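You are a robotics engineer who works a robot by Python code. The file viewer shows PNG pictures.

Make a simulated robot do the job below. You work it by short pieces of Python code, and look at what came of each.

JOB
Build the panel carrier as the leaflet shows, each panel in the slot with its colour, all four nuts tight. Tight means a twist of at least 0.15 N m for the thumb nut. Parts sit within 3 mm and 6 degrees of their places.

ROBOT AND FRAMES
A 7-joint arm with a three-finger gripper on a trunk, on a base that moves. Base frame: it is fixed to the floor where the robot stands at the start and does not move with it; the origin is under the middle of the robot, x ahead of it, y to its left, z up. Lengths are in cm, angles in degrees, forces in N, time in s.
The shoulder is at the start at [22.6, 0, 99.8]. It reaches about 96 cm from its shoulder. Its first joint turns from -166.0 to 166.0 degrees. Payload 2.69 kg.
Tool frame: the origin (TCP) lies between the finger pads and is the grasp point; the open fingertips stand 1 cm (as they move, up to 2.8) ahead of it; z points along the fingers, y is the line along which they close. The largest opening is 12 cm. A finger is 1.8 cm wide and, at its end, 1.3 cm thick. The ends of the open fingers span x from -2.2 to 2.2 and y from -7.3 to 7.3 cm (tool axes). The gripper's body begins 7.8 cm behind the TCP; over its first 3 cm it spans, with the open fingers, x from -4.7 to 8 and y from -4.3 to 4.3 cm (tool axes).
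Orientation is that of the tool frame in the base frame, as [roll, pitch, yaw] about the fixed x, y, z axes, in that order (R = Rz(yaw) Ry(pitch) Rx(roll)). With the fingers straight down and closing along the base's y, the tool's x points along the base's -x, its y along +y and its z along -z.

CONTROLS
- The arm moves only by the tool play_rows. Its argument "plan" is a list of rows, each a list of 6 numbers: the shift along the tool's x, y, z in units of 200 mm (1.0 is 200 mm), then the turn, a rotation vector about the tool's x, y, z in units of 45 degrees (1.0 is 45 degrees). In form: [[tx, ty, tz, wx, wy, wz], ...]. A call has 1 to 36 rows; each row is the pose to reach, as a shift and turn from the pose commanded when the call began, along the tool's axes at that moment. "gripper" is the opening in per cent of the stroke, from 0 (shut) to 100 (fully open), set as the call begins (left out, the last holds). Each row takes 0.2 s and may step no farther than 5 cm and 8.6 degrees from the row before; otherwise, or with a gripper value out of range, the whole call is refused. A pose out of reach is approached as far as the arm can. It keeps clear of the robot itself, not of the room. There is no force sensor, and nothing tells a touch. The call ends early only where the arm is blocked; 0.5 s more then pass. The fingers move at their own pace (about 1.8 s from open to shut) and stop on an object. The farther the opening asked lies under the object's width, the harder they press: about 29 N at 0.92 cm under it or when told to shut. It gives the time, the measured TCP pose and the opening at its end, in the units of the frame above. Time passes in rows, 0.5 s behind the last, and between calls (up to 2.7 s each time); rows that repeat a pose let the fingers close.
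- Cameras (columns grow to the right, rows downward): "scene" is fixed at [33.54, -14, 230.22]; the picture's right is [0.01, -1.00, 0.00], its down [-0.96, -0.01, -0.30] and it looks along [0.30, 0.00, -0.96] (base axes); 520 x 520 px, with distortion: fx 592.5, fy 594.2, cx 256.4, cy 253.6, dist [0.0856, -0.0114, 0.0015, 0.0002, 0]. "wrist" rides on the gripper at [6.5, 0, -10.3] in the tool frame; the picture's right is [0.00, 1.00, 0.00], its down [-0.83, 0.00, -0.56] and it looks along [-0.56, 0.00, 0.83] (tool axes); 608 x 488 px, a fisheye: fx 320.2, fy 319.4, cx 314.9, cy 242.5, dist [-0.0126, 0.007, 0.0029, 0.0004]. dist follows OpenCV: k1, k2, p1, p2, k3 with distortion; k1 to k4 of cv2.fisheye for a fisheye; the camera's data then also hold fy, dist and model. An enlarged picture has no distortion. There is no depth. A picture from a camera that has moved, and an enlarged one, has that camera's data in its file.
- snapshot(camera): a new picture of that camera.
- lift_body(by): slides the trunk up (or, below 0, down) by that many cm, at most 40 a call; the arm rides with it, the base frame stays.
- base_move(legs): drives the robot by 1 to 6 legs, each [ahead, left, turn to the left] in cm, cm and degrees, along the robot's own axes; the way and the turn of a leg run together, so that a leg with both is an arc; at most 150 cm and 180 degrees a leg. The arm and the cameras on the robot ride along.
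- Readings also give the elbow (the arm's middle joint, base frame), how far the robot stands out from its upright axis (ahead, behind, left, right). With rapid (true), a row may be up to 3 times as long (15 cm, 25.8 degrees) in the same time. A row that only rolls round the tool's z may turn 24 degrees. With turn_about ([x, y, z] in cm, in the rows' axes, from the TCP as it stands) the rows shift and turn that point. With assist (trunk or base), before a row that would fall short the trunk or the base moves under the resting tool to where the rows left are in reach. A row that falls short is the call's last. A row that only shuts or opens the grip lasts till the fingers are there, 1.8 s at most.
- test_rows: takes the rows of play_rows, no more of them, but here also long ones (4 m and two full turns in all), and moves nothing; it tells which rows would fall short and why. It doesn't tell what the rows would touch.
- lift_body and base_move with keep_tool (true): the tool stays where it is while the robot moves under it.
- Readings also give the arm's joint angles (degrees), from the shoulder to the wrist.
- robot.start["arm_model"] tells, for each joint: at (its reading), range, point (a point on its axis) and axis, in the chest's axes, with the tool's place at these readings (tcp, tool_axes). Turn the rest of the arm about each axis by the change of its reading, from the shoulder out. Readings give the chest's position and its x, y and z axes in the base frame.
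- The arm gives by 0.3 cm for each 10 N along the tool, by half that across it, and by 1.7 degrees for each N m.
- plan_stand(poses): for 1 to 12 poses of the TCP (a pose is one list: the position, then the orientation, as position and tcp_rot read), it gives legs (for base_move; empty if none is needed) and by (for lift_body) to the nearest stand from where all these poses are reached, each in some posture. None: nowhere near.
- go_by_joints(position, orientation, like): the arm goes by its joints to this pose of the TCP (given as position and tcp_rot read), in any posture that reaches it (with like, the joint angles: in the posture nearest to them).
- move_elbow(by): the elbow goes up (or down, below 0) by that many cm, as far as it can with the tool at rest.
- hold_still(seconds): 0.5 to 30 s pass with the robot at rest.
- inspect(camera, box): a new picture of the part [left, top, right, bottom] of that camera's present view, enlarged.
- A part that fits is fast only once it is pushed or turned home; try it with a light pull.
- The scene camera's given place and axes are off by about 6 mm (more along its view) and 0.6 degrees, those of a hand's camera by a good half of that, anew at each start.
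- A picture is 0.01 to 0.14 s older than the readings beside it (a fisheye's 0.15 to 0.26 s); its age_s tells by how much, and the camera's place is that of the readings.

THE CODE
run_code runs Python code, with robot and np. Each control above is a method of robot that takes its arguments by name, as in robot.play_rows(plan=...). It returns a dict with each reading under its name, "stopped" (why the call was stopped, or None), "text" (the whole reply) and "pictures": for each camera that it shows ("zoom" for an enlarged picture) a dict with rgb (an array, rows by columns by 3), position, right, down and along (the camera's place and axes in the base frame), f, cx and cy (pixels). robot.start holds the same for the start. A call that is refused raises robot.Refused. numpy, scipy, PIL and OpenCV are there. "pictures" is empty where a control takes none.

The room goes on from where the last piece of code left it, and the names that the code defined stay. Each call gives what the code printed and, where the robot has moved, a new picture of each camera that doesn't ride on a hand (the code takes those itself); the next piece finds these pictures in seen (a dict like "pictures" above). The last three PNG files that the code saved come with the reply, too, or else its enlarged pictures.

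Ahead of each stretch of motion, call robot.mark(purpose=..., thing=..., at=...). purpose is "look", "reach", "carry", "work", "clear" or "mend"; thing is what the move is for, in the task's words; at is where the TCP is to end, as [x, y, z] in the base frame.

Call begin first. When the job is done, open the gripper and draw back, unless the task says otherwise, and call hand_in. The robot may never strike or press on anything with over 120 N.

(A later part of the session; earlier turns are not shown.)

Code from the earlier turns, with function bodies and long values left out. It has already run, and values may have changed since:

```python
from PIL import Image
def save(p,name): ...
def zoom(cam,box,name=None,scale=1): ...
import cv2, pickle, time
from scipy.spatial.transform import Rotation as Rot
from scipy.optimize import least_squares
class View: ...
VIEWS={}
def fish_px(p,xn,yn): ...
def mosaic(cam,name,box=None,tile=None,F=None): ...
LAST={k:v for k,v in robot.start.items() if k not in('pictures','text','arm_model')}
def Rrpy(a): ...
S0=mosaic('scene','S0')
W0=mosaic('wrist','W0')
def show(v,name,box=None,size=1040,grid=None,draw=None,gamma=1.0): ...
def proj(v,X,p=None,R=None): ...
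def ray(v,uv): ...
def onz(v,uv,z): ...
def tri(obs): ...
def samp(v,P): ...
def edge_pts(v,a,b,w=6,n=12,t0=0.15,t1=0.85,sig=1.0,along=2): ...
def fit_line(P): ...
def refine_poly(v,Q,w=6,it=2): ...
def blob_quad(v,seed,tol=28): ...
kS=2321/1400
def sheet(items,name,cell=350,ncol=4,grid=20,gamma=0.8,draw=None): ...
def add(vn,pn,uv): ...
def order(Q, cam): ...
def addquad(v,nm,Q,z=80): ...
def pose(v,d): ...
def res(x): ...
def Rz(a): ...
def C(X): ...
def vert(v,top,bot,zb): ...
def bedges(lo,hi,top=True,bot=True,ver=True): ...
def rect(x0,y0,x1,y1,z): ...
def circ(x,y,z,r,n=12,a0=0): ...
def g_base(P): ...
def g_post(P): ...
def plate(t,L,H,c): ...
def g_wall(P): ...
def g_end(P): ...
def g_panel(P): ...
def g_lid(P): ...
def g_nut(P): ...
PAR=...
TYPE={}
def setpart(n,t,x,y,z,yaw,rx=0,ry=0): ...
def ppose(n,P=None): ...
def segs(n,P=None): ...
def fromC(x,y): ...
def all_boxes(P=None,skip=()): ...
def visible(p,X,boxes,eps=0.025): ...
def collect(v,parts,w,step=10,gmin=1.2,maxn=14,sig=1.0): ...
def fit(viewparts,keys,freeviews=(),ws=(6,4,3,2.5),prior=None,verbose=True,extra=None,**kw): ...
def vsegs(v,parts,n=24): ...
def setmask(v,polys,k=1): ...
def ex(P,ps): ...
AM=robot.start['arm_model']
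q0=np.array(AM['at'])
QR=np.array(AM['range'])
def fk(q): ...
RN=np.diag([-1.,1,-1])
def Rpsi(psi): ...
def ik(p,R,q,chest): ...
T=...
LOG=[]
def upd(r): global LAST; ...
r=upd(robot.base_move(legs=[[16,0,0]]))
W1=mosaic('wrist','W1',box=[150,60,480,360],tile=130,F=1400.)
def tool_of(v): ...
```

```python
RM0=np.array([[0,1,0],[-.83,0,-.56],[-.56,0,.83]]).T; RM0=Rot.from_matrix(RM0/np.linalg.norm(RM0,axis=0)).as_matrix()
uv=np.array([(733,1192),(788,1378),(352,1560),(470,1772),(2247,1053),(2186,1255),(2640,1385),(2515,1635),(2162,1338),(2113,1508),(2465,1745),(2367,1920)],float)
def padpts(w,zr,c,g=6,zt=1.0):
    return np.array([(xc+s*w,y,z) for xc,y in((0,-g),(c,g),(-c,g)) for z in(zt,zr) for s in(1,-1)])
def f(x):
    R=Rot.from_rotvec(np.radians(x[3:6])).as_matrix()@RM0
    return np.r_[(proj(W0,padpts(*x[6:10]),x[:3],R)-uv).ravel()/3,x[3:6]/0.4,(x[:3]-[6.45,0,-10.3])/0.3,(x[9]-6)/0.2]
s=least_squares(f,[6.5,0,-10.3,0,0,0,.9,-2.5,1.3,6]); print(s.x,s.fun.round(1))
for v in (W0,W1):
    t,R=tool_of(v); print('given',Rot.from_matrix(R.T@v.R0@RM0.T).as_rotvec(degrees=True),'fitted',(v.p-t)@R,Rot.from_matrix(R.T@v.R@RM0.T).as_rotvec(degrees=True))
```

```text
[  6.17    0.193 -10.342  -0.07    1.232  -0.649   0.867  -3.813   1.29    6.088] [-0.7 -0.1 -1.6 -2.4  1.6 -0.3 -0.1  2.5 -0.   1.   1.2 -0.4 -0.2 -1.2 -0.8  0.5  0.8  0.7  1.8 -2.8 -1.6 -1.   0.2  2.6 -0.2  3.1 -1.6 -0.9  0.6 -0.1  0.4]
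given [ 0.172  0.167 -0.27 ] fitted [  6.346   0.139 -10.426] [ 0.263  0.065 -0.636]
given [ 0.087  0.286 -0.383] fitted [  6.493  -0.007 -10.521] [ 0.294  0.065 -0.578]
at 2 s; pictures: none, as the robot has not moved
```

```python
MNT=[np.array([6.40,0.10,-10.42]),Rot.from_rotvec(np.radians([0.25,0.1,-0.62])).as_matrix()@RM0]
def tcp_from(v):
    R=v.R@MNT[1].T; return v.p-R@MNT[0],R
def dec(R,near=0):
    M=R@RN.T; z=M[:,2]; ax=np.cross([0,0,1],z); s=np.linalg.norm(ax)
    tl=ax/s*np.arcsin(s) if s>1e-12 else np.zeros(3)
    Y=Rot.from_rotvec(-tl).as_matrix()@M; psi=np.degrees(np.arctan2(Y[1,0],Y[0,0])); psi+=360*np.round((near-psi)/360)
    return np.r_[psi,np.degrees(tl[:2])]
def enc(a): return Rot.from_rotvec(np.radians([a[1],a[2],0])).as_matrix()@Rpsi(a[0])
EST=np.zeros(6)   # x,y,z,psi,tiltx,tilty of the TCP in the model frame
def set_est(v):
    global EST
    p,R=tcp_from(v); new=np.r_[p,dec(R,EST[3])]; print('EST',new,'diff',new-EST); EST=new
def plan_path(start,wps,acc=1.3):
    # wps: (pose6, vmax cm/row, blend cm)
    Wt=np.array([1,1,1,.55,.55,.55]); P=[np.array(start,float)]; V=[];Bl=[]
    for w in wps:
        p=np.array(w[0],float); p=np.r_[p,np.zeros(6-len(p))]
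        if np.linalg.norm((p-P[-1])*Wt)<1e-4: continue
        P.append(p); V.append(w[1] if len(w)>1 else 4.4); Bl.append(w[2] if len(w)>2 else 0)
    def dist(d): return np.maximum(np.linalg.norm(d[...,:3],axis=-1),0.55*np.linalg.norm(d[...,3:],axis=-1))
    pts=[P[0]];vs=[V[0]]; cur=P[0]
    def line(a,b,v):
        n=max(2,int(dist(b-a)/0.03))
        for t in np.linspace(0,1,n)[1:]: pts.append(a+t*(b-a)); vs.append(v)
    for i in range(1,len(P)):
        if i<len(P)-1 and Bl[i-1]>0:
            l0=dist(P[i]-P[i-1]);l1=dist(P[i+1]-P[i]); b0=min(Bl[i-1],dist(P[i]-cur)); b1=min(Bl[i-1],l1*(0.5 if (i+1<len(P)-1 and Bl[i]>0) else 1))
            a=P[i]-(P[i]-P[i-1])*b0/l0; c=P[i]+(P[i+1]-P[i])*b1/l1
            if dist(a-cur)>1e-6: line(cur,a,V[i-1])
            for t in np.linspace(0,1,max(8,int((b0+b1)/0.03)))[1:]: pts.append((1-t)**2*a+2*t*(1-t)*P[i]+t*t*c); vs.append(V[i-1]+(V[i]-V[i-1])*t)
            cur=c
        else:
            if dist(P[i]-cur)>1e-6: line(cur,P[i],V[i-1])
            cur=P[i]
    pts=np.array(pts); vs=np.array(vs,float); d=np.diff(pts,axis=0); ds=np.maximum(dist(d),1e-9)
    tg=d*Wt; tg/=np.maximum(np.linalg.norm(tg,axis=1,keepdims=True),1e-12); kap=np.linalg.norm(np.diff(tg,axis=0),axis=1)/ds[1:]
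    vs[1:-1]=np.minimum(vs[1:-1],np.maximum(np.sqrt(1.6*acc/np.maximum(kap,1e-6)),0.3))
    vs[0]=min(vs[0],0.25);vs[-1]=min(vs[-1],0.15)
    for i in range(1,len(vs)): vs[i]=min(vs[i],np.sqrt(vs[i-1]**2+2*acc*ds[i-1]))
    for i in range(len(vs)-2,-1,-1): vs[i]=min(vs[i],np.sqrt(vs[i+1]**2+2*acc*ds[i]))
    T=np.r_[0,np.cumsum(ds/((vs[1:]+vs[:-1])/2))]; n=max(1,int(np.ceil(T[-1]))); tt=np.linspace(0,T[-1],n+1)[1:]
    return np.stack([np.interp(tt,T,pts[:,k]) for k in range(6)],1)
def to_rows(start,poses):
    R0=enc(start[3:]); rows=[]; prev=np.zeros(3)
    for p in poses:
        w=Rot.from_matrix(R0.T@enc(p[3:])).as_rotvec(degrees=True); n=np.linalg.norm(w)
        if n>90 and np.linalg.norm(w-prev)>100: w=w*(n-360)/n
        prev=w; rows.append([float(x) for x in np.r_[R0.T@(p[:3]-start[:3])/20,w/45]])
    return rows
def go(wps,grip=None,test=False,hold=0,acc=1.3,**kw):
    global EST
    poses=plan_path(EST,wps,acc)
    if hold: poses=np.r_[poses,[poses[-1]]*hold]
    if test:
        print(len(poses),'rows'); print(robot.test_rows(plan=to_rows(EST,poses[:36]))['text']); return poses
    while len(poses):
        k=len(poses) if len(poses)<=36 else 36
        a=dict(plan=to_rows(EST,poses[:k]),**kw)
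        if grip is not None: a['gripper']=float(grip); grip=None
        r=upd(robot.play_rows(**a)); EST=poses[k-1].copy(); poses=poses[k:]
        if r.get('stopped'): print(r['text']); raise RuntimeError('stopped')
    print('rows',k,'EST',EST,'read-EST',np.array(r['position'])-EST[:3],dec(Rrpy(r['tcp_rot']),EST[3])-EST[3:])
    return r
def grip(g,rows=1):
    return upd(robot.play_rows(plan=[[0.]*6]*rows,gripper=float(g)))
def post_grasp(n,psi):
    t,R=ppose(n); off=R@np.array([1,1,0])*(PAR['plip']-PAR['pa'])/2; y=Rpsi(psi)[:,1]
    return t+y*(off@y)
set_est(W1)
psi=PAR['P2.yaw']+90; g=post_grasp('P2',psi); print(g,psi)
wps=[([g[0],g[1],103.5,psi],4.4,4),([g[0],g[1],99.5,psi],2.5)]
print(go(wps,test=True).round(1))
```

```text
EST [ 70.673 -10.649 110.235  -0.242   0.056  -0.035] diff [ 70.673 -10.649 110.235  -0.242   0.056  -0.035]
[84.922  9.926 83.976] 51.81092383407692
11 rows
every row is in reach
[[ 71.1 -10.1 110.    1.2   0.1  -0. ]
 [ 72.   -8.7 109.6   4.7   0.1  -0. ]
 [ 73.6  -6.5 108.9  10.3   0.   -0. ]
 [ 75.6  -3.6 107.9  17.6   0.   -0. ]
 [ 77.6  -0.6 107.   25.1   0.   -0. ]
 [ 79.7   2.3 106.   32.6   0.   -0. ]
 [ 81.7   5.3 105.   40.1   0.   -0. ]
 [ 83.6   8.  104.   47.    0.   -0. ]
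 [ 84.7   9.5 102.   50.9   0.   -0. ]
 [ 84.9   9.9 100.2  51.7   0.   -0. ]
 [ 84.9   9.9  99.5  51.8   0.    0. ]]
at 2 s; pictures: scene
```

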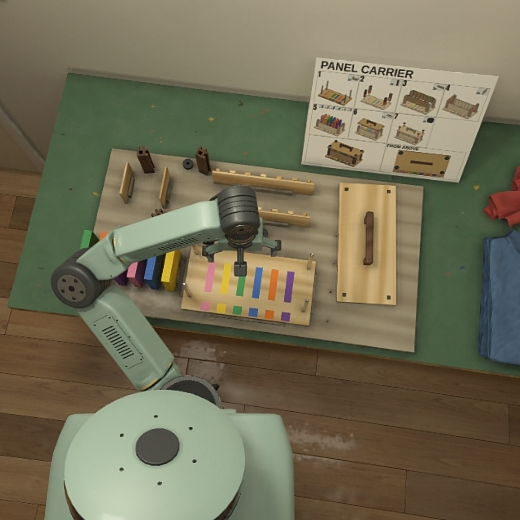

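```python
robot.mark(purpose='reach',thing='first corner post',at=[float(g[0]),float(g[1]),94.2])
r=go(wps,grip=42)
NV=[1]
def look(box=(165,60,465,360),tile=165,F=1100.):
    NV[0]+=1; v=mosaic('wrist','V%d'%NV[0],box=list(box),tile=tile,F=F)
    R=enc(EST[3:]); v.p=EST[:3]+R@MNT[0]; v.R=R@MNT[1]; v.est=EST.copy(); v.gap=LAST['finger_gap']; return v
v=look()
show(v,'a.png',size=1200,draw=vsegs(v,list(TYPE)))
```

```text
t 4.4 pos [85.01, 9.96, 99.22] rot [-179.8, -0.2, -128.4] gap 5.05 q [-64.1, 106.7, 70.1, 97.4, 69.9, 106.4, 89.0] elbow [56.24, 29.27, 111.41] chest [28.57, -0.01, 99.86]  
rows 11 EST [84.922  9.926 99.5   51.811  0.     0.   ] read-EST [ 0.088  0.034 -0.28 ] [-0.211 -0.281 -0.033]
V2 (1244, 1301, 3) 4 tiles 9.5 s
at 4 s; pictures: scene, a.png
```

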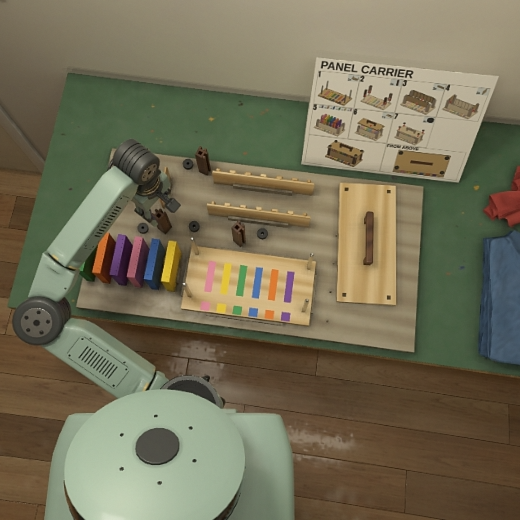

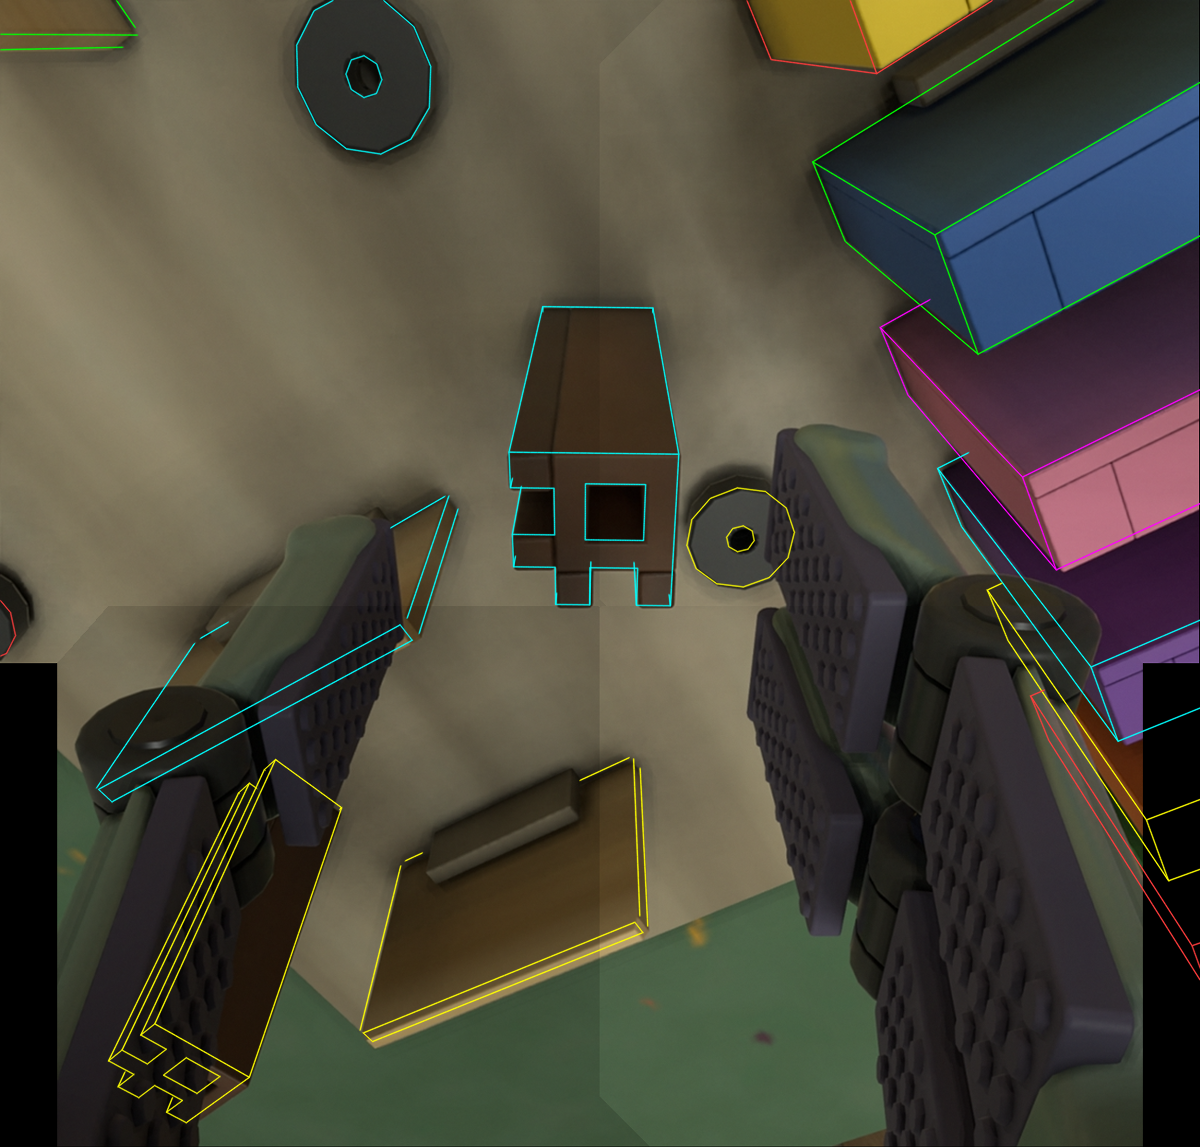

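```python
def ztip(gap): return np.interp(gap,[0,3,5,8,12],[2.8,2.8,2.65,2.15,1.0])
def hand_boxes(gap):
    g=gap/2; zt=ztip(gap); B=[]
    for xc,s in((0,-1),(1.3,1),(-1.3,1)):
        ys=sorted([s*(g-0.1),s*(g+1.45)]); B.append(((xc-1,ys[0],zt-4.9),(xc+1,ys[1],zt+.15)))
        ys=sorted([s*(g+0.2),s*(g+2.4)]); B.append(((xc-1.05,ys[0],zt-6.5),(xc+1.05,ys[1],zt-3.9)))
        ys=sorted([s*min(g+0.2,2.8),s*(max(g+2.4,4.5))]); B.append(((xc-1.05,ys[0],-8),(xc+1.05,ys[1],zt-5.5)))
    B.append(((-4.7,-4.3,-12),(3.4,4.3,-7.8)))
    return B
def automask(v,gap=None):
    gap=v.gap if gap is None else gap; m=np.zeros(v.rgb.shape[:2],np.uint8)
    for lo,hi in hand_boxes(gap)[:-1]:
        c=np.array([[x,y,z] for x in(lo[0],hi[0]) for y in(lo[1],hi[1]) for z in(lo[2],hi[2])])
        u=proj(v,c,*MNT); cv2.fillConvexPoly(m,cv2.convexHull(np.clip(u,-2e4,2e4).astype(np.int32)),1)
    m[int(v.cy+0.60*v.f):]=1
    v.mask=m>0
automask(v)
fit([(v,list(TYPE))],[],[v],ws=(8,4,3,2.5)); set_est(v)
sheet([(v,(410,620),90),(v,(850,540),90),(v,(835,720),90),(v,(320,840),100),(v,(940,730),100),(v,(900,950),100)],'a.png',cell=480,ncol=3,grid=20,gamma=0.55)
im=show(v,None,size=1301,draw=vsegs(v,list(TYPE))); im[v.mask[:im.shape[0],:im.shape[1]]]//=2; Image.fromarray(im).save('b.png')
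```

```text
V2/P2:145,0.49 V2/W1:16,0.81 V2/E1:14,2.45 V2/E2:69,0.49 V2/yellow:24,0.27 V2/blue:62,0.28 V2/pink:47,0.48 V2/purple:8,0.09 V2/N2:44,0.94 V2/N3:28,0.41 V2/N4:3,0.89

V2 dp [ 0.072  0.075 -0.2  ] dr [-0.137  0.156 -0.155] sd [0.005 0.006 0.004 0.018 0.014 0.01 ]
EST [84.979  9.965 99.278 51.656 -0.137  0.156] diff [ 0.057  0.039 -0.222 -0.155 -0.137  0.156]
at 4 s; pictures: a.png, b.png
```

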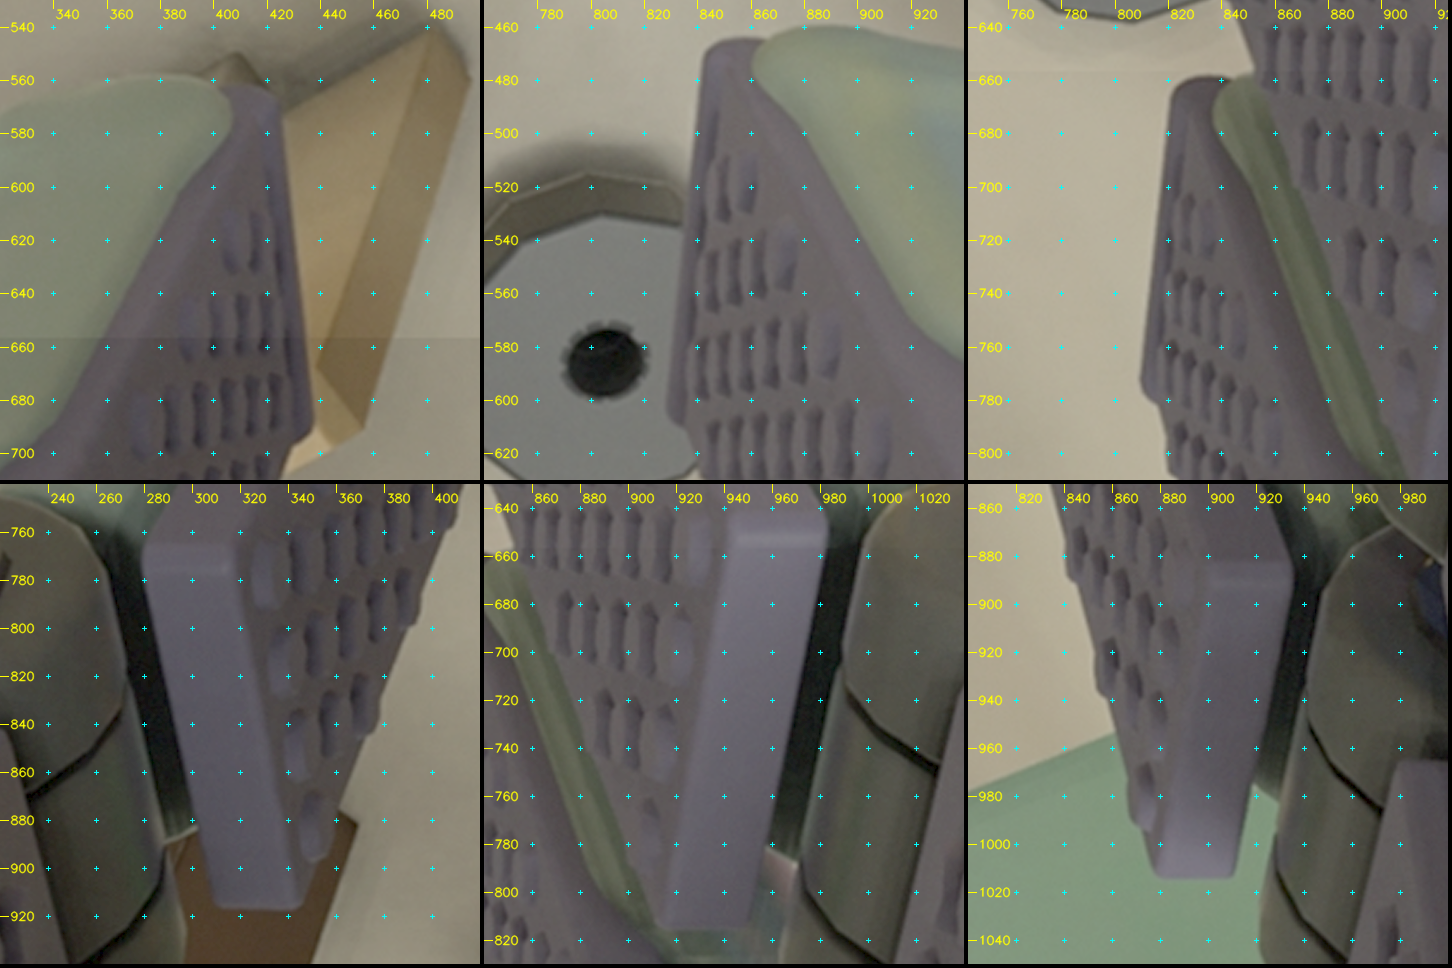

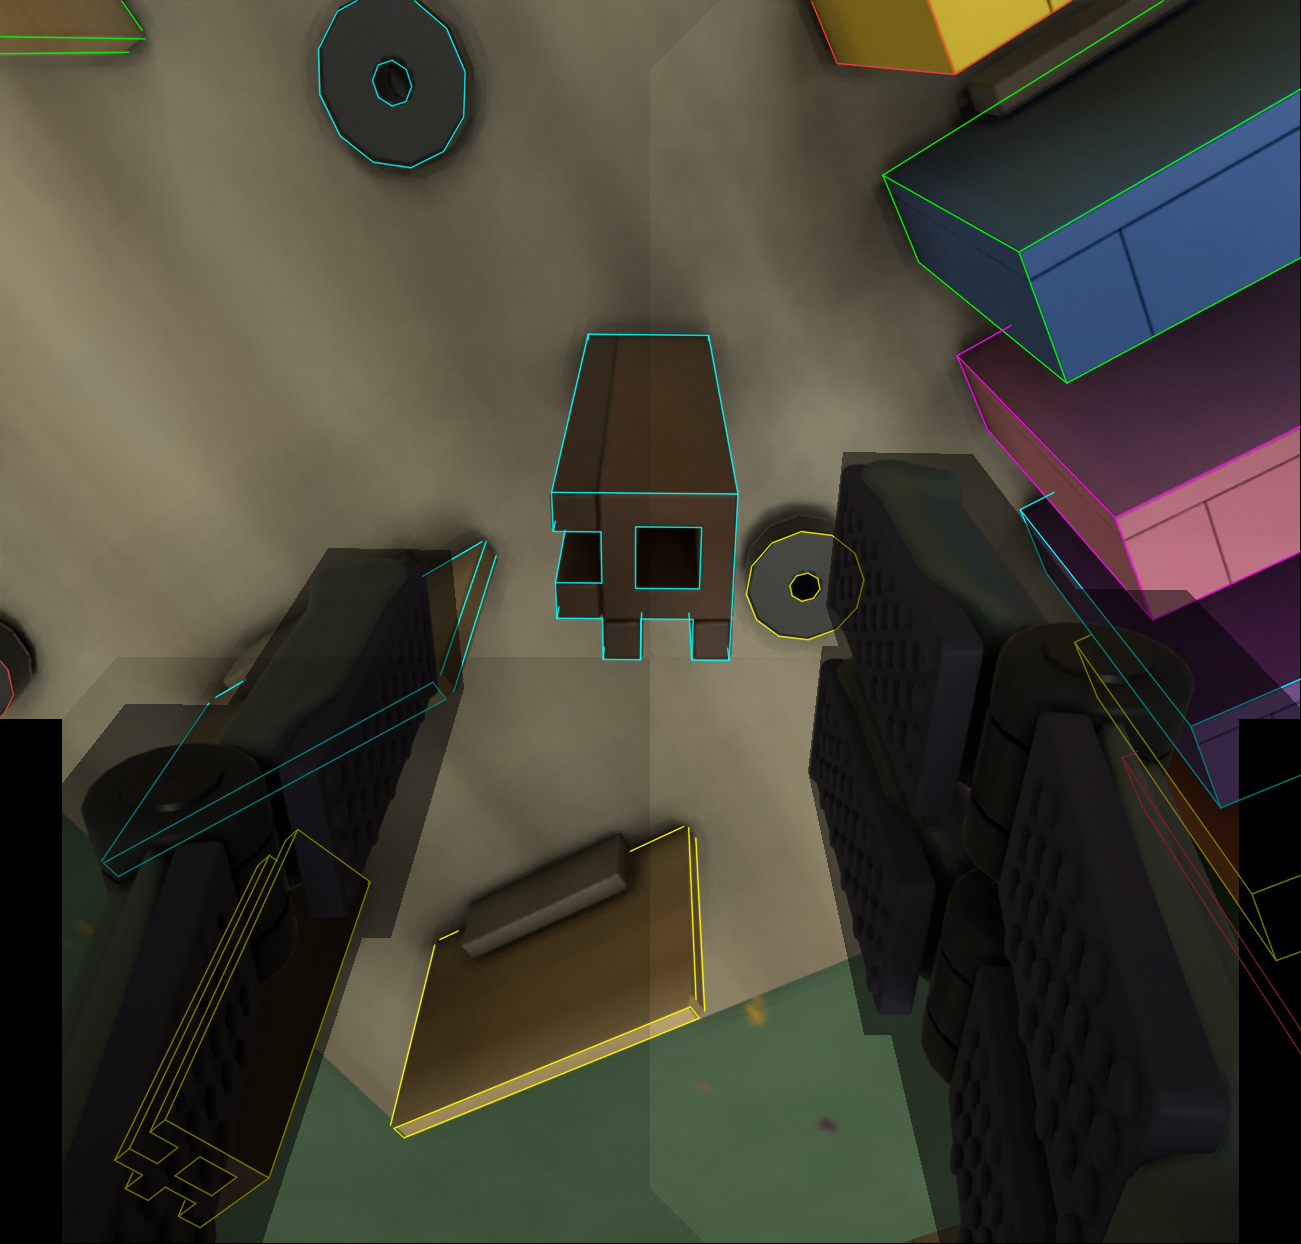

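```python
uv2=np.array([(424,562),(438,696),(316,772),(341,918),(842,464),(828,610),(939,653),(913,815),(821,659),(809,780),(897,888),(876,1015)],float)
def f(x):
    R=Rot.from_rotvec(np.radians(x[3:6])).as_matrix()@RM0
    return np.r_[(proj(W0,padpts(x[6],x[7],x[8],6+x[9]),x[:3],R)-uv).ravel()/4,(proj(VIEWS['V2'],padpts(x[6],x[7]+x[10]-1,x[8],2.52+x[9],x[10]),x[:3],R)-uv2).ravel()/3,(x[3:6]-[.25,.1,-.62])/0.15,(x[:3]-[6.42,0.1,-10.42])/0.3,(x[9])/0.2]
s=least_squares(f,[6.5,0,-10.3,0,0,0,.9,-3.8,1.3,0,2.6]); print(s.x,s.fun.round(1))
def handeye(vs,verbose=True):
    def f(x):
        Rm=Rot.from_rotvec(np.radians(x[3:6])).as_matrix()@RM0; G=Rot.from_rotvec(np.radians(x[9:12])).as_matrix(); r=[]
        for v in vs:
            t,R=tool_of(v); Rt=G@v.R@Rm.T; pt=OC2+G@(v.p-OC2)*(1+x[12])+x[6:9]-Rt@x[:3]
            r+=list((pt-t)/0.06)+list(Rot.from_matrix(Rt@R.T).as_rotvec(degrees=True)/0.12)
        return np.r_[r,(x[:3]-[6.4,0.08,-10.36])/0.25,(x[3:6]-[.13,.22,-.33])/0.3,x[6:9]/0.4,x[9:11]/0.1,x[11]/0.5,x[12]/0.01]
    s=least_squares(f,np.r_[6.4,0,-10.4,np.zeros(10)]); sd=np.sqrt(np.diag(np.linalg.inv(s.jac.T@s.jac)))
    print('mount',s.x[:6],'sd',sd[:6]); print('frame',s.x[6:],'sd',sd[6:]); print('rms',np.sqrt(np.mean(s.fun[:6*len(vs)].reshape(-1,6)**2,0))*[.06,.06,.06,.12,.12,.12]); return s.x
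OC2=np.array([75,-10,100.])
handeye([W0,W1,VIEWS['V2']])
```

```text
[  6.319   0.233 -10.37    0.033   0.651  -0.581   0.885  -3.828   1.303   0.155   2.79 ] [-1.5 -0.7 -1.7 -2.   0.8  0.   0.3  2.   0.9 -0.   1.4 -0.5 -0.3 -0.2 -1.5  1.2  1.2 -0.1  1.6 -2.5 -1.9 -0.8 -0.9  1.8 -2.4  1.1 -2.4 -2.6  2.   0.1  2.8
  1.3  2.4  1.3  2.  -2.2 -1.  -1.8 -2.1  1.5  2.3  0.7  2.1 -2.6 -0.8  0.5 -1.1  1.7 -1.4  3.7  0.3 -0.3  0.4  0.2  0.8]
mount [  6.31   -0.037 -10.411   0.161   0.046  -0.68 ] sd [0.119 0.129 0.213 0.097 0.092 0.18 ]
frame [ 0.187 -0.055 -0.128  0.043 -0.032  0.07   0.004] sd [0.139 0.14  0.217 0.078 0.075 0.175 0.003]
rms [0.035 0.057 0.043 0.081 0.07  0.044]
at 4 s; pictures: none, as the robot has not moved
```

```python
MNT=[np.array([6.33,0.20,-10.39]),Rot.from_rotvec(np.radians([0.1,0.2,-0.62])).as_matrix()@RM0]
def ztip(gap): return np.interp(gap,[0,3,5,8,12],[2.8,2.8,2.78,2.3,1.0])
v=VIEWS['V2']; set_est(v)
r=go([([g[0],g[1],97.5,psi],2.5,1),([g[0],g[1],94.2,psi],2.0)])
r=grip(0)
v=look(); automask(v)
fit([(v,[n for n in TYPE if n!='P2'])],[],[v],ws=(8,4,3,2.5)); 
p,R=tcp_from(v); print(p,dec(R,50))
show(v,'a.png',size=1200,draw=vsegs(v,list(TYPE)))
```

```text
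EST [85.047  9.846 99.319 51.657 -0.15  -0.024] diff [ 0.068 -0.119  0.042  0.001 -0.014 -0.18 ]
t 5.6 pos [84.81, 10.08, 94.24] rot [-179.8, -0.2, -127.9] gap 5.05 q [-66.6, 106.2, 76.2, 102.2, 70.9, 99.3, 88.5] elbow [55.48, 29.8, 110.48] chest [28.58, -0.01, 99.81]  
rows 4 EST [84.922  9.926 94.2   51.811  0.     0.   ] read-EST [-0.112  0.154  0.04 ] [ 0.289 -0.281 -0.035]
t 6.5 pos [84.82, 10.03, 94.25] rot [179.8, 0.1, -127.9] gap 2.73 q [-66.4, 106.4, 76.3, 102.3, 71.1, 99.4, 88.3] elbow [55.2, 30.23, 111.16] chest [28.58, -0.01, 99.81]  
V3 (1244, 1301, 3) 4 tiles 10.6 s
V3/E2:34,0.26 V3/yellow:28,0.26 V3/blue:57,0.57 V3/pink:35,0.37 V3/purple:10,0.32 V3/N2:55,0.82

V3 dp [-0.103 -0.09  -0.048] dr [ 0.33  -0.182  0.342] sd [0.006 0.006 0.006 0.021 0.019 0.012]
[84.823  9.921 94.193] [52.153  0.33  -0.181]
at 7 s; pictures: scene, a.png
```

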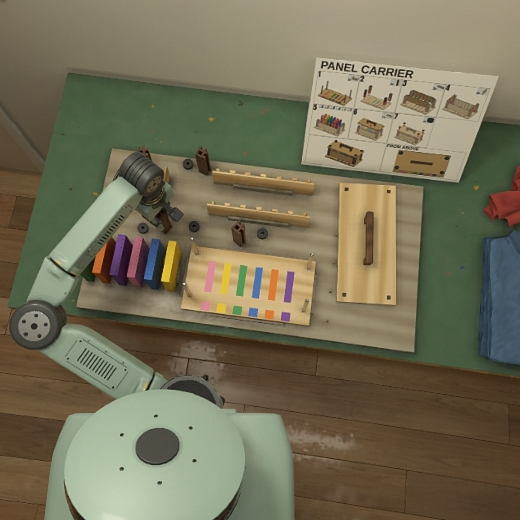

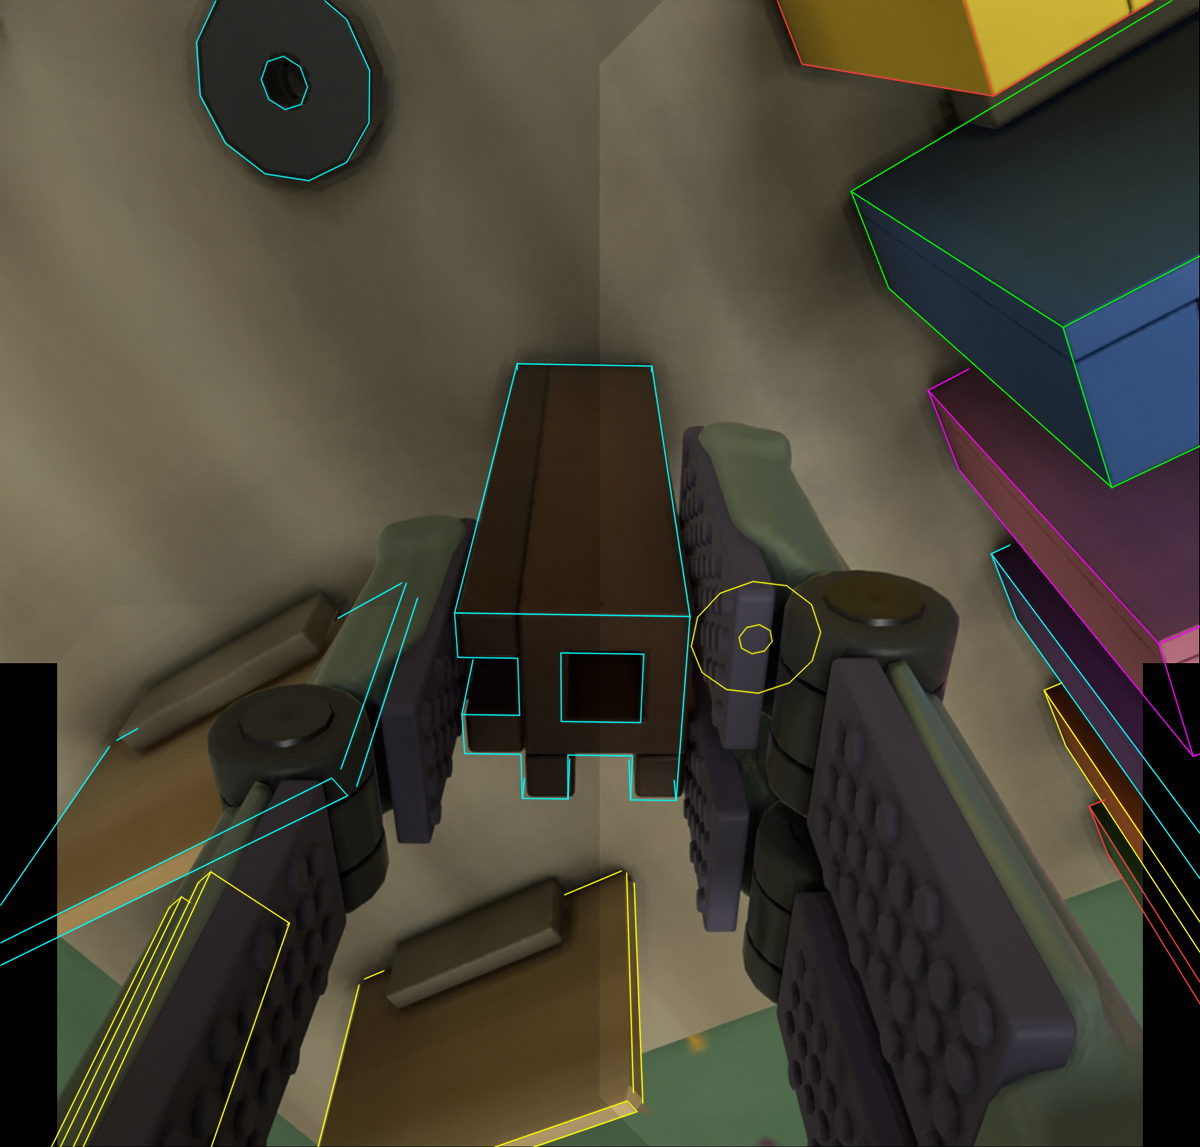

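```python
K6=('x','y','z','yaw','rx','ry')
def set_pose(n,t,R):
    a=dec(R@RN,PAR[n+'.yaw'])
    for k,val in zip(K6,(t[0],t[1],t[2],a[0],a[1],a[2])): PAR[n+'.'+k]=float(val)
HELD={}
def hold_from(n,v):
    p,R=tcp_from(v); t,Rp=ppose(n); new=(R.T@(t-p),R.T@Rp)
    if HELD.get('n')==n: print('in-hand change',new[0]-HELD['t'],Rot.from_matrix(new[1]@HELD['R'].T).as_rotvec(degrees=True))
    HELD.update(n=n,t=new[0],R=new[1]); print('in hand',new[0],dec(RN@new[1]@RN))
def put_held(v):
    p,R=tcp_from(v); set_pose(HELD['n'],p+R@HELD['t'],R@HELD['R'])
def tcp_for(t,yaw,near=None):
    R=Rz(np.radians(yaw))@HELD['R'].T; return np.r_[np.array(t)-R@HELD['t'],dec(R,EST[3] if near is None else near)]
def fit_held(v,ws=(8,5,3,2.5),prior=None):
    n=HELD['n']; fit([(v,[n])],[n+'.'+k for k in K6],[],ws=ws,prior=prior or dict(x=.3,y=.3,z=.3,yaw=2,rx=2,ry=2)); hold_from(n,v)
def CW(x,y,z=0):
    t,R=ppose('base'); return t+R@np.array([x,y,z])
ROD={'NR':(-1,-1,0),'FR':(1,-1,90),'FL':(1,1,180),'NL':(-1,1,270)}
def rod(k,z=0): return CW(ROD[k][0]*PAR['rx'],ROD[k][1]*PAR['ry'],z)
def rodyaw(k): return PAR['base.yaw']+ROD[k][2]
PAR['P2.z']=PAR['zk']; HELD['n']=None; hold_from('P2',v); fit_held(v)
def up(p,dz): q=np.array(p,float).copy(); q[2]+=dz; return q
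def atz(p,z): q=np.array(p,float).copy(); q[2]=z; return q
tg=tcp_for(rod('NR',PAR['rt']+0.8),rodyaw('NR'),82); print(tg)
wps=[(atz(EST,109.8),4.4,5),(atz(tg,109.8),4.4,1.5),(tg,2)]
print(go(wps,test=True).round(1))
```

```text
in hand [-0.001  0.263 10.218] [-90.342  -0.06    0.372]
V3/P2:117,0.23
P2.x=84.614(-0.034,s0.006) P2.y=10.137(-0.005,s0.005) P2.z=83.920(-0.055,s0.012) P2.yaw=-37.482(+0.707,s0.114) P2.rx=-0.149(-0.149,s0.035) P2.ry=0.076(+0.076,s0.039)
in-hand change [0.025 0.024 0.055] [ 0.026  0.165 -0.707]
in hand [ 0.024  0.287 10.273] [-89.635  -0.092   0.536]
[ 63.366 -25.523 108.513  82.185   0.544   0.018]
17 rows
every row is in reach
[[ 84.9   9.9  95.1  51.8   0.    0. ]
 [ 84.9   9.9  97.2  51.8   0.    0. ]
 [ 84.9   9.9 100.6  51.8   0.    0. ]
 [ 84.9   9.9 104.7  51.8   0.    0. ]
 [ 84.5   9.3 107.9  52.3   0.    0. ]
 [ 83.4   7.4 109.5  54.    0.    0. ]
 [ 81.4   4.2 109.8  56.8   0.1   0. ]
 [ 79.2   0.5 109.8  59.9   0.1   0. ]
 [ 76.9  -3.2 109.8  63.1   0.2   0. ]
 [ 74.7  -6.9 109.8  66.2   0.3   0. ]
 [ 72.5 -10.6 109.8  69.4   0.3   0. ]
 [ 70.2 -14.3 109.8  72.5   0.4   0. ]
 [ 68.  -18.  109.8  75.7   0.4   0. ]
 [ 65.8 -21.5 109.8  78.7   0.5   0. ]
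 [ 64.3 -24.  109.8  80.9   0.5   0. ]
 [ 63.5 -25.4 109.3  82.1   0.5   0. ]
 [ 63.4 -25.5 108.5  82.2   0.5   0. ]]
at 7 s; pictures: scene
```

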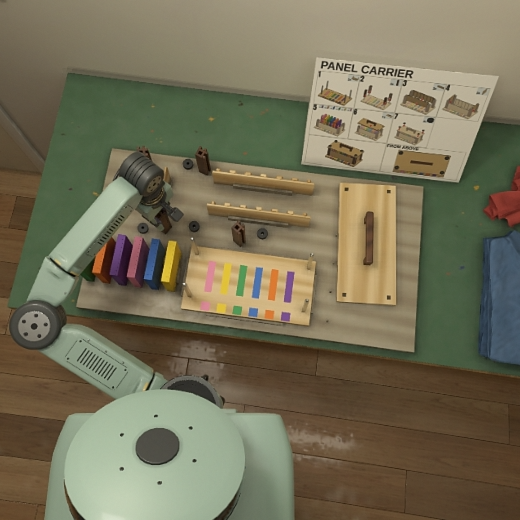

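```python
def mark(purpose,thing,at): robot.mark(purpose=purpose,thing=thing,at=[round(float(x),1) for x in at[:3]])
mark('carry','first corner post onto the near right rod',up(tg,-12.85))
r=go(wps)
def look_held(box=(135,60,495,340),tile=150,F=1200.,ws=(10,6,3,2.5),skip=()):
    v=look(box,tile,F); automask(v); n=HELD['n']; put_held(v)
    fit([(v,[m for m in TYPE if m!=n and m not in skip])],[],[v],ws=ws); put_held(v); fit_held(v); return v
v=look_held()
p,R=tcp_from(v); print('actual-EST',np.r_[p,dec(R,EST[3])]-EST); print('post bottom - rod tip',ppose('P2')[0]-rod('NR',PAR['rt']))
show(v,'a.png',size=1300,draw=vsegs(v,list(TYPE)))
```

```text
t 10.4 pos [63.39, -25.48, 108.51] rot [180.0, 0.7, -97.6] gap 2.73 q [-20.7, 119.4, 57.3, 107.8, 50.0, 108.1, -4.8] elbow [67.93, 8.03, 118.75] chest [28.58, -0.02, 99.8]  
rows 17 EST [ 63.366 -25.523 108.513  82.185   0.544   0.018] read-EST [ 0.024  0.043 -0.003] [ 0.215  0.15  -0.111]
V4 (1331, 1756, 3) 9 tiles 19.5 s
V4/base:236,0.19 V4/W1:30,0.35 V4/yellow:23,0.22 V4/blue:4,0.68 V4/lid:4,0.72 V4/N1:27,0.39

V4 dp [ 0.098 -0.284  0.07 ] dr [ 0.379 -0.149  0.244] sd [0.011 0.01  0.013 0.02  0.022 0.009]
V4/P2:131,0.53
P2.x=63.210(+0.012,s0.006) P2.y=-25.554(+0.001,s0.004) P2.z=98.358(+0.002,s0.011) P2.yaw=-7.081(+0.125,s0.108) P2.rx=0.392(+0.013,s0.032) P2.ry=-0.190(-0.042,s0.038)
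in-hand change [-0.002 -0.011 -0.002] [ 0.039 -0.018 -0.126]
in hand [ 0.022  0.276 10.271] [-89.509  -0.132   0.518]
actual-EST [ 0.097 -0.211  0.115  0.244  0.379 -0.145]
post bottom - rod tip [ 0.135 -0.144  0.918]
at 10 s; pictures: scene, a.png
```

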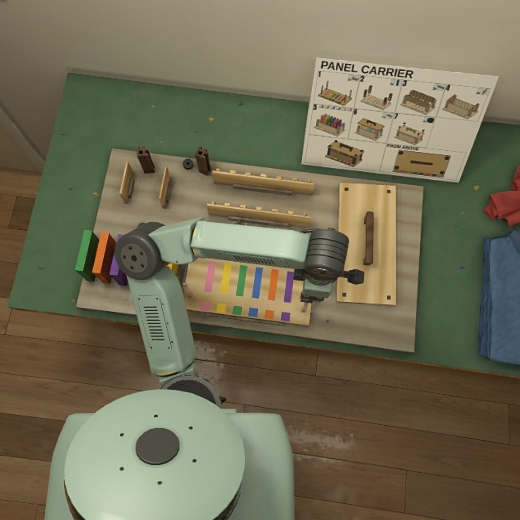

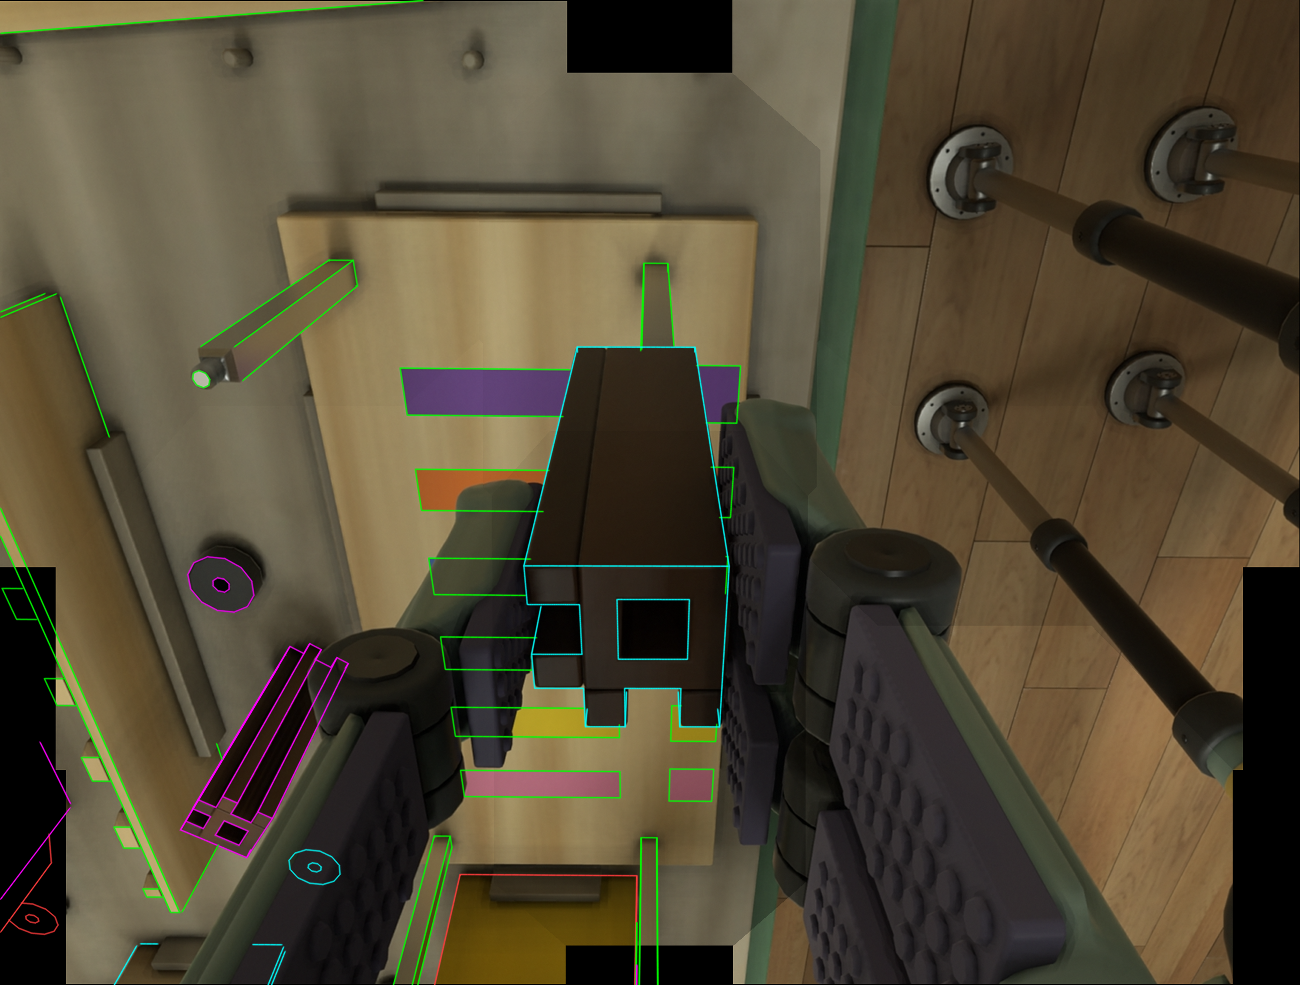

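```python
set_est(v)
a=tcp_for(rod('NR',PAR['rt']+0.45),rodyaw('NR')); b=up(a,-2.6)
r=go([(a,0.5,0.15),(b,0.7)])
v=look_held(box=(165,60,465,340),tile=160,F=1100.)
p,R=tcp_from(v); print('actual-EST',np.r_[p,dec(R,EST[3])]-EST); print('post bottom - rod tip',ppose('P2')[0]-rod('NR',PAR['rt']))
show(v,'a.png',size=900,draw=vsegs(v,list(TYPE)))
```

```text
EST [ 63.463 -25.735 108.628  82.429   0.923  -0.127] diff [ 0.097 -0.211  0.115  0.244  0.379 -0.145]
t 12.4 pos [63.24, -25.27, 105.37] rot [179.8, 0.4, -98.1] gap 2.73 q [-21.6, 117.1, 58.9, 112.3, 51.8, 105.1, -5.6] elbow [69.02, 8.57, 117.66] chest [28.56, -0.03, 99.74]  
rows 5 EST [ 63.362 -25.522 105.56   82.059   0.531   0.059] read-EST [-0.122  0.252 -0.19 ] [-0.159 -0.107  0.083]
V5 (1158, 1303, 3) 6 tiles 14.6 s
V5/base:221,0.13 V5/yellow:18,0.48 V5/N1:14,0.38

V5 dp [-0.045 -0.013 -0.1  ] dr [-0.087  0.162 -0.177] sd [0.015 0.012 0.017 0.026 0.032 0.012]
V5/P2:116,0.45
P2.x=63.007(+0.015,s0.006) P2.y=-25.440(+0.016,s0.005) P2.z=95.181(+0.002,s0.013) P2.yaw=-7.757(-0.130,s0.117) P2.rx=0.027(+0.114,s0.037) P2.ry=0.034(-0.129,s0.041)
in-hand change [-0.018 -0.013 -0.002] [ 0.112 -0.131  0.128]
in hand [ 0.004  0.263 10.269] [-89.638  -0.243   0.388]
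actual-EST [-0.055 -0.031 -0.112 -0.178 -0.087  0.161]
post bottom - rod tip [-0.068 -0.03  -2.26 ]
at 12 s; pictures: scene, a.png
```

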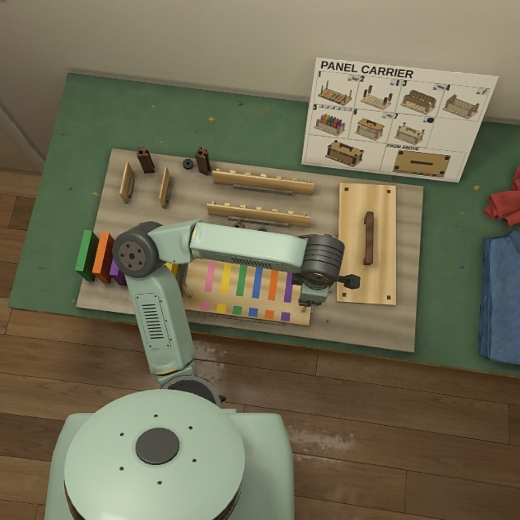

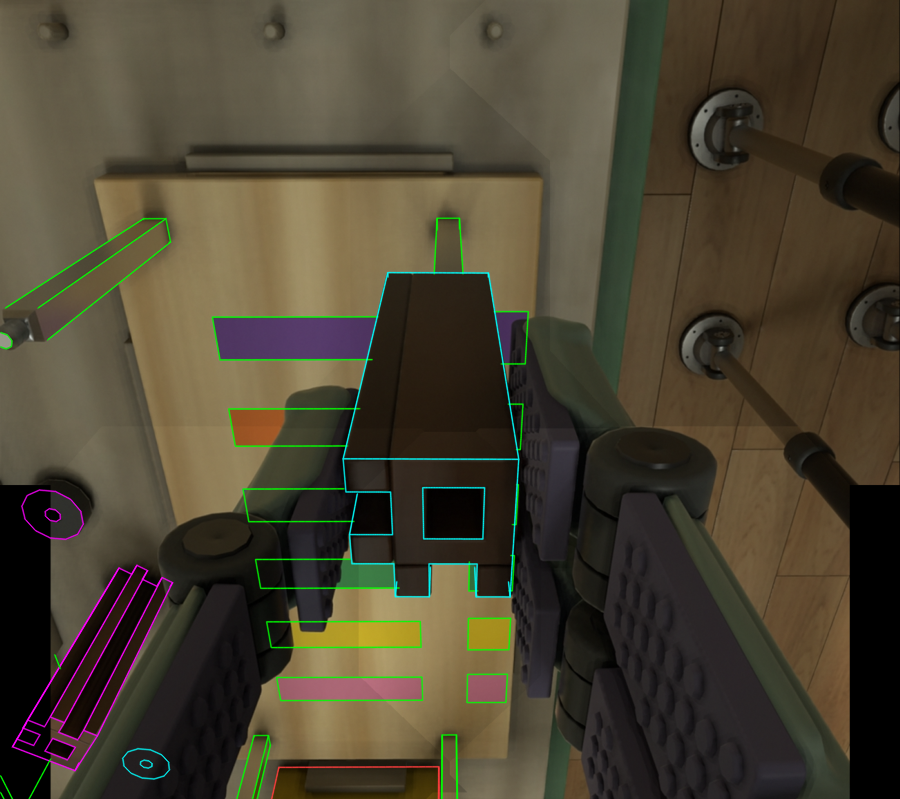

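```python
def soft_est(v,k=0.5):
    global EST
    p,R=tcp_from(v); d=np.r_[p,dec(R,EST[3])]-EST; print('actual-EST',d); d[[0,1,3,4,5]]*=k; EST=EST+d
soft_est(v)
b=tcp_for(rod('NR',0.0),rodyaw('NR'))
r=go([(up(b,1),1.8,0.5),(b,0.6)])
v=look_held(box=(165,60,465,340),tile=160,F=1100.)
p,R=tcp_from(v); print('actual-EST',np.r_[p,dec(R,EST[3])]-EST); print('post bottom - seat',ppose('P2')[0]-rod('NR',0))
show(v,'a.png',size=900,draw=vsegs(v,list(TYPE)))
```

```text
actual-EST [-0.055 -0.031 -0.112 -0.178 -0.087  0.161]
t 14.3 pos [63.36, -25.22, 95.87] rot [179.5, 0.2, -97.6] gap 2.73 q [-22.8, 110.9, 67.7, 123.0, 60.0, 96.1, -8.5] elbow [70.51, 9.52, 113.67] chest [28.56, -0.01, 99.74]  
rows 8 EST [ 63.37  -25.518  95.658  82.188   0.417   0.188] read-EST [-0.01   0.298  0.212] [ 0.213 -0.153  0.281]
V6 (1158, 1303, 3) 6 tiles 14.4 s
V6/base:149,0.12

V6 dp [ 0.025 -0.002  0.463] dr [-0.026  0.141  0.204] sd [0.009 0.006 0.008 0.015 0.025 0.018]
V6/P2:109,0.35
P2.x=63.045(+0.019,s0.006) P2.y=-25.412(+0.007,s0.006) P2.z=85.882(+0.034,s0.014) P2.yaw=-7.403(-0.157,s0.121) P2.rx=0.212(+0.237,s0.042) P2.ry=-0.039(-0.181,s0.038)
in-hand change [-0.01  -0.018 -0.034] [ 0.148 -0.26   0.154]
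in hand [-0.006  0.246 10.235] [-89.794  -0.39    0.128]
actual-EST [-0.023 -0.003  0.458  0.203 -0.026  0.143]
post bottom - seat [-0.03  -0.002  0.492]
at 14 s; pictures: scene, a.png
```

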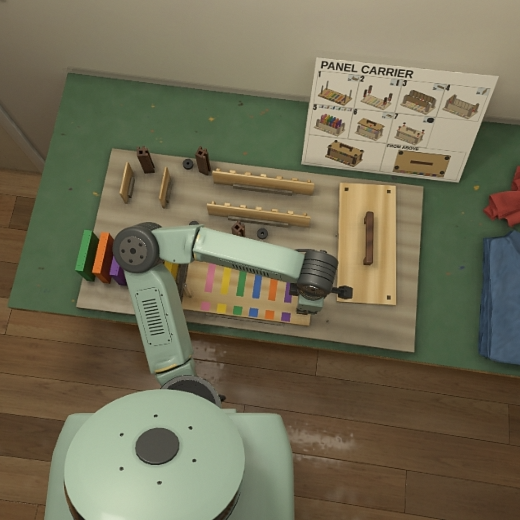

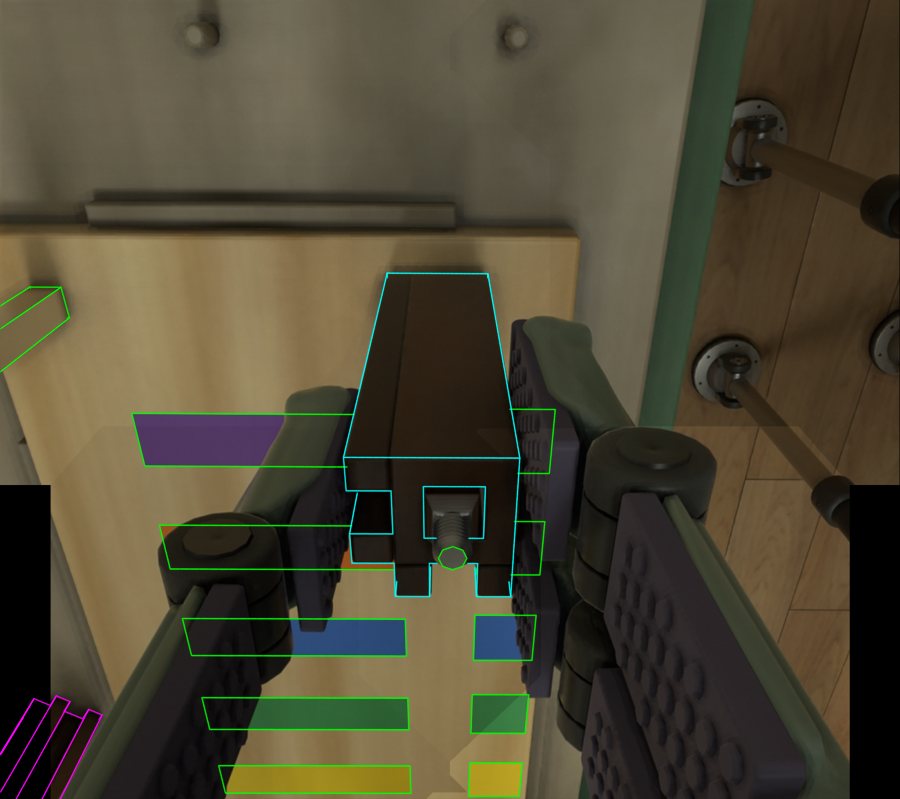

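```python
s=mosaic('scene','S1',box=[265,255,351,341]); s.p,s.R=S0.p.copy(),S0.R.copy()
show(s,'a.png',size=1040,gamma=0.7,draw=vsegs(s,['P2','base']))
z=zoom('wrist',[275,130,355,210],'b.png',1.5)
print(LAST); print(handeye([W0,W1]+[VIEWS['V%d'%i] for i in(2,3,4,5,6)]))
```

```text
S1 (515, 515, 3) 1 tiles 1.9 s
{'stopped': None, 'time': 14.3, 'position': [63.36, -25.22, 95.87], 'tcp_rot': [179.5, 0.2, -97.6], 'finger_gap': 2.73, 'joint angles': [-22.8, 110.9, 67.7, 123.0, 60.0, 96.1, -8.5], 'elbow': [70.51, 9.52, 113.67], "joints allow a turn about the tool's z of": [190.0, -170.0], 'trunk travel left (down, up)': [-57.5, 3.8], 'robot x, y, heading': [16.16, 0.06, -0.0], 'stands out': [61.7, 30.6, 30.6, 33.9], 'chest position': [28.56, -0.01, 99.74], 'chest axes': [[1.0, -0.002, -0.0001], [0.002, 1.0, -0.0002], [0.0001, 0.0002, 1.0]]}
mount [  6.428   0.195 -10.376   0.163  -0.012  -0.557] sd [0.044 0.044 0.212 0.066 0.059 0.083]
frame [-0.041  0.131 -0.045  0.068 -0.052 -0.071 -0.003] sd [0.041 0.041 0.213 0.051 0.056 0.072 0.001]
rms [0.056 0.053 0.077 0.072 0.098 0.034]
[  6.428   0.195 -10.376   0.163  -0.012  -0.557  -0.041   0.131  -0.045   0.068  -0.052  -0.071  -0.003]
at 14 s; pictures: a.png, b.png
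```

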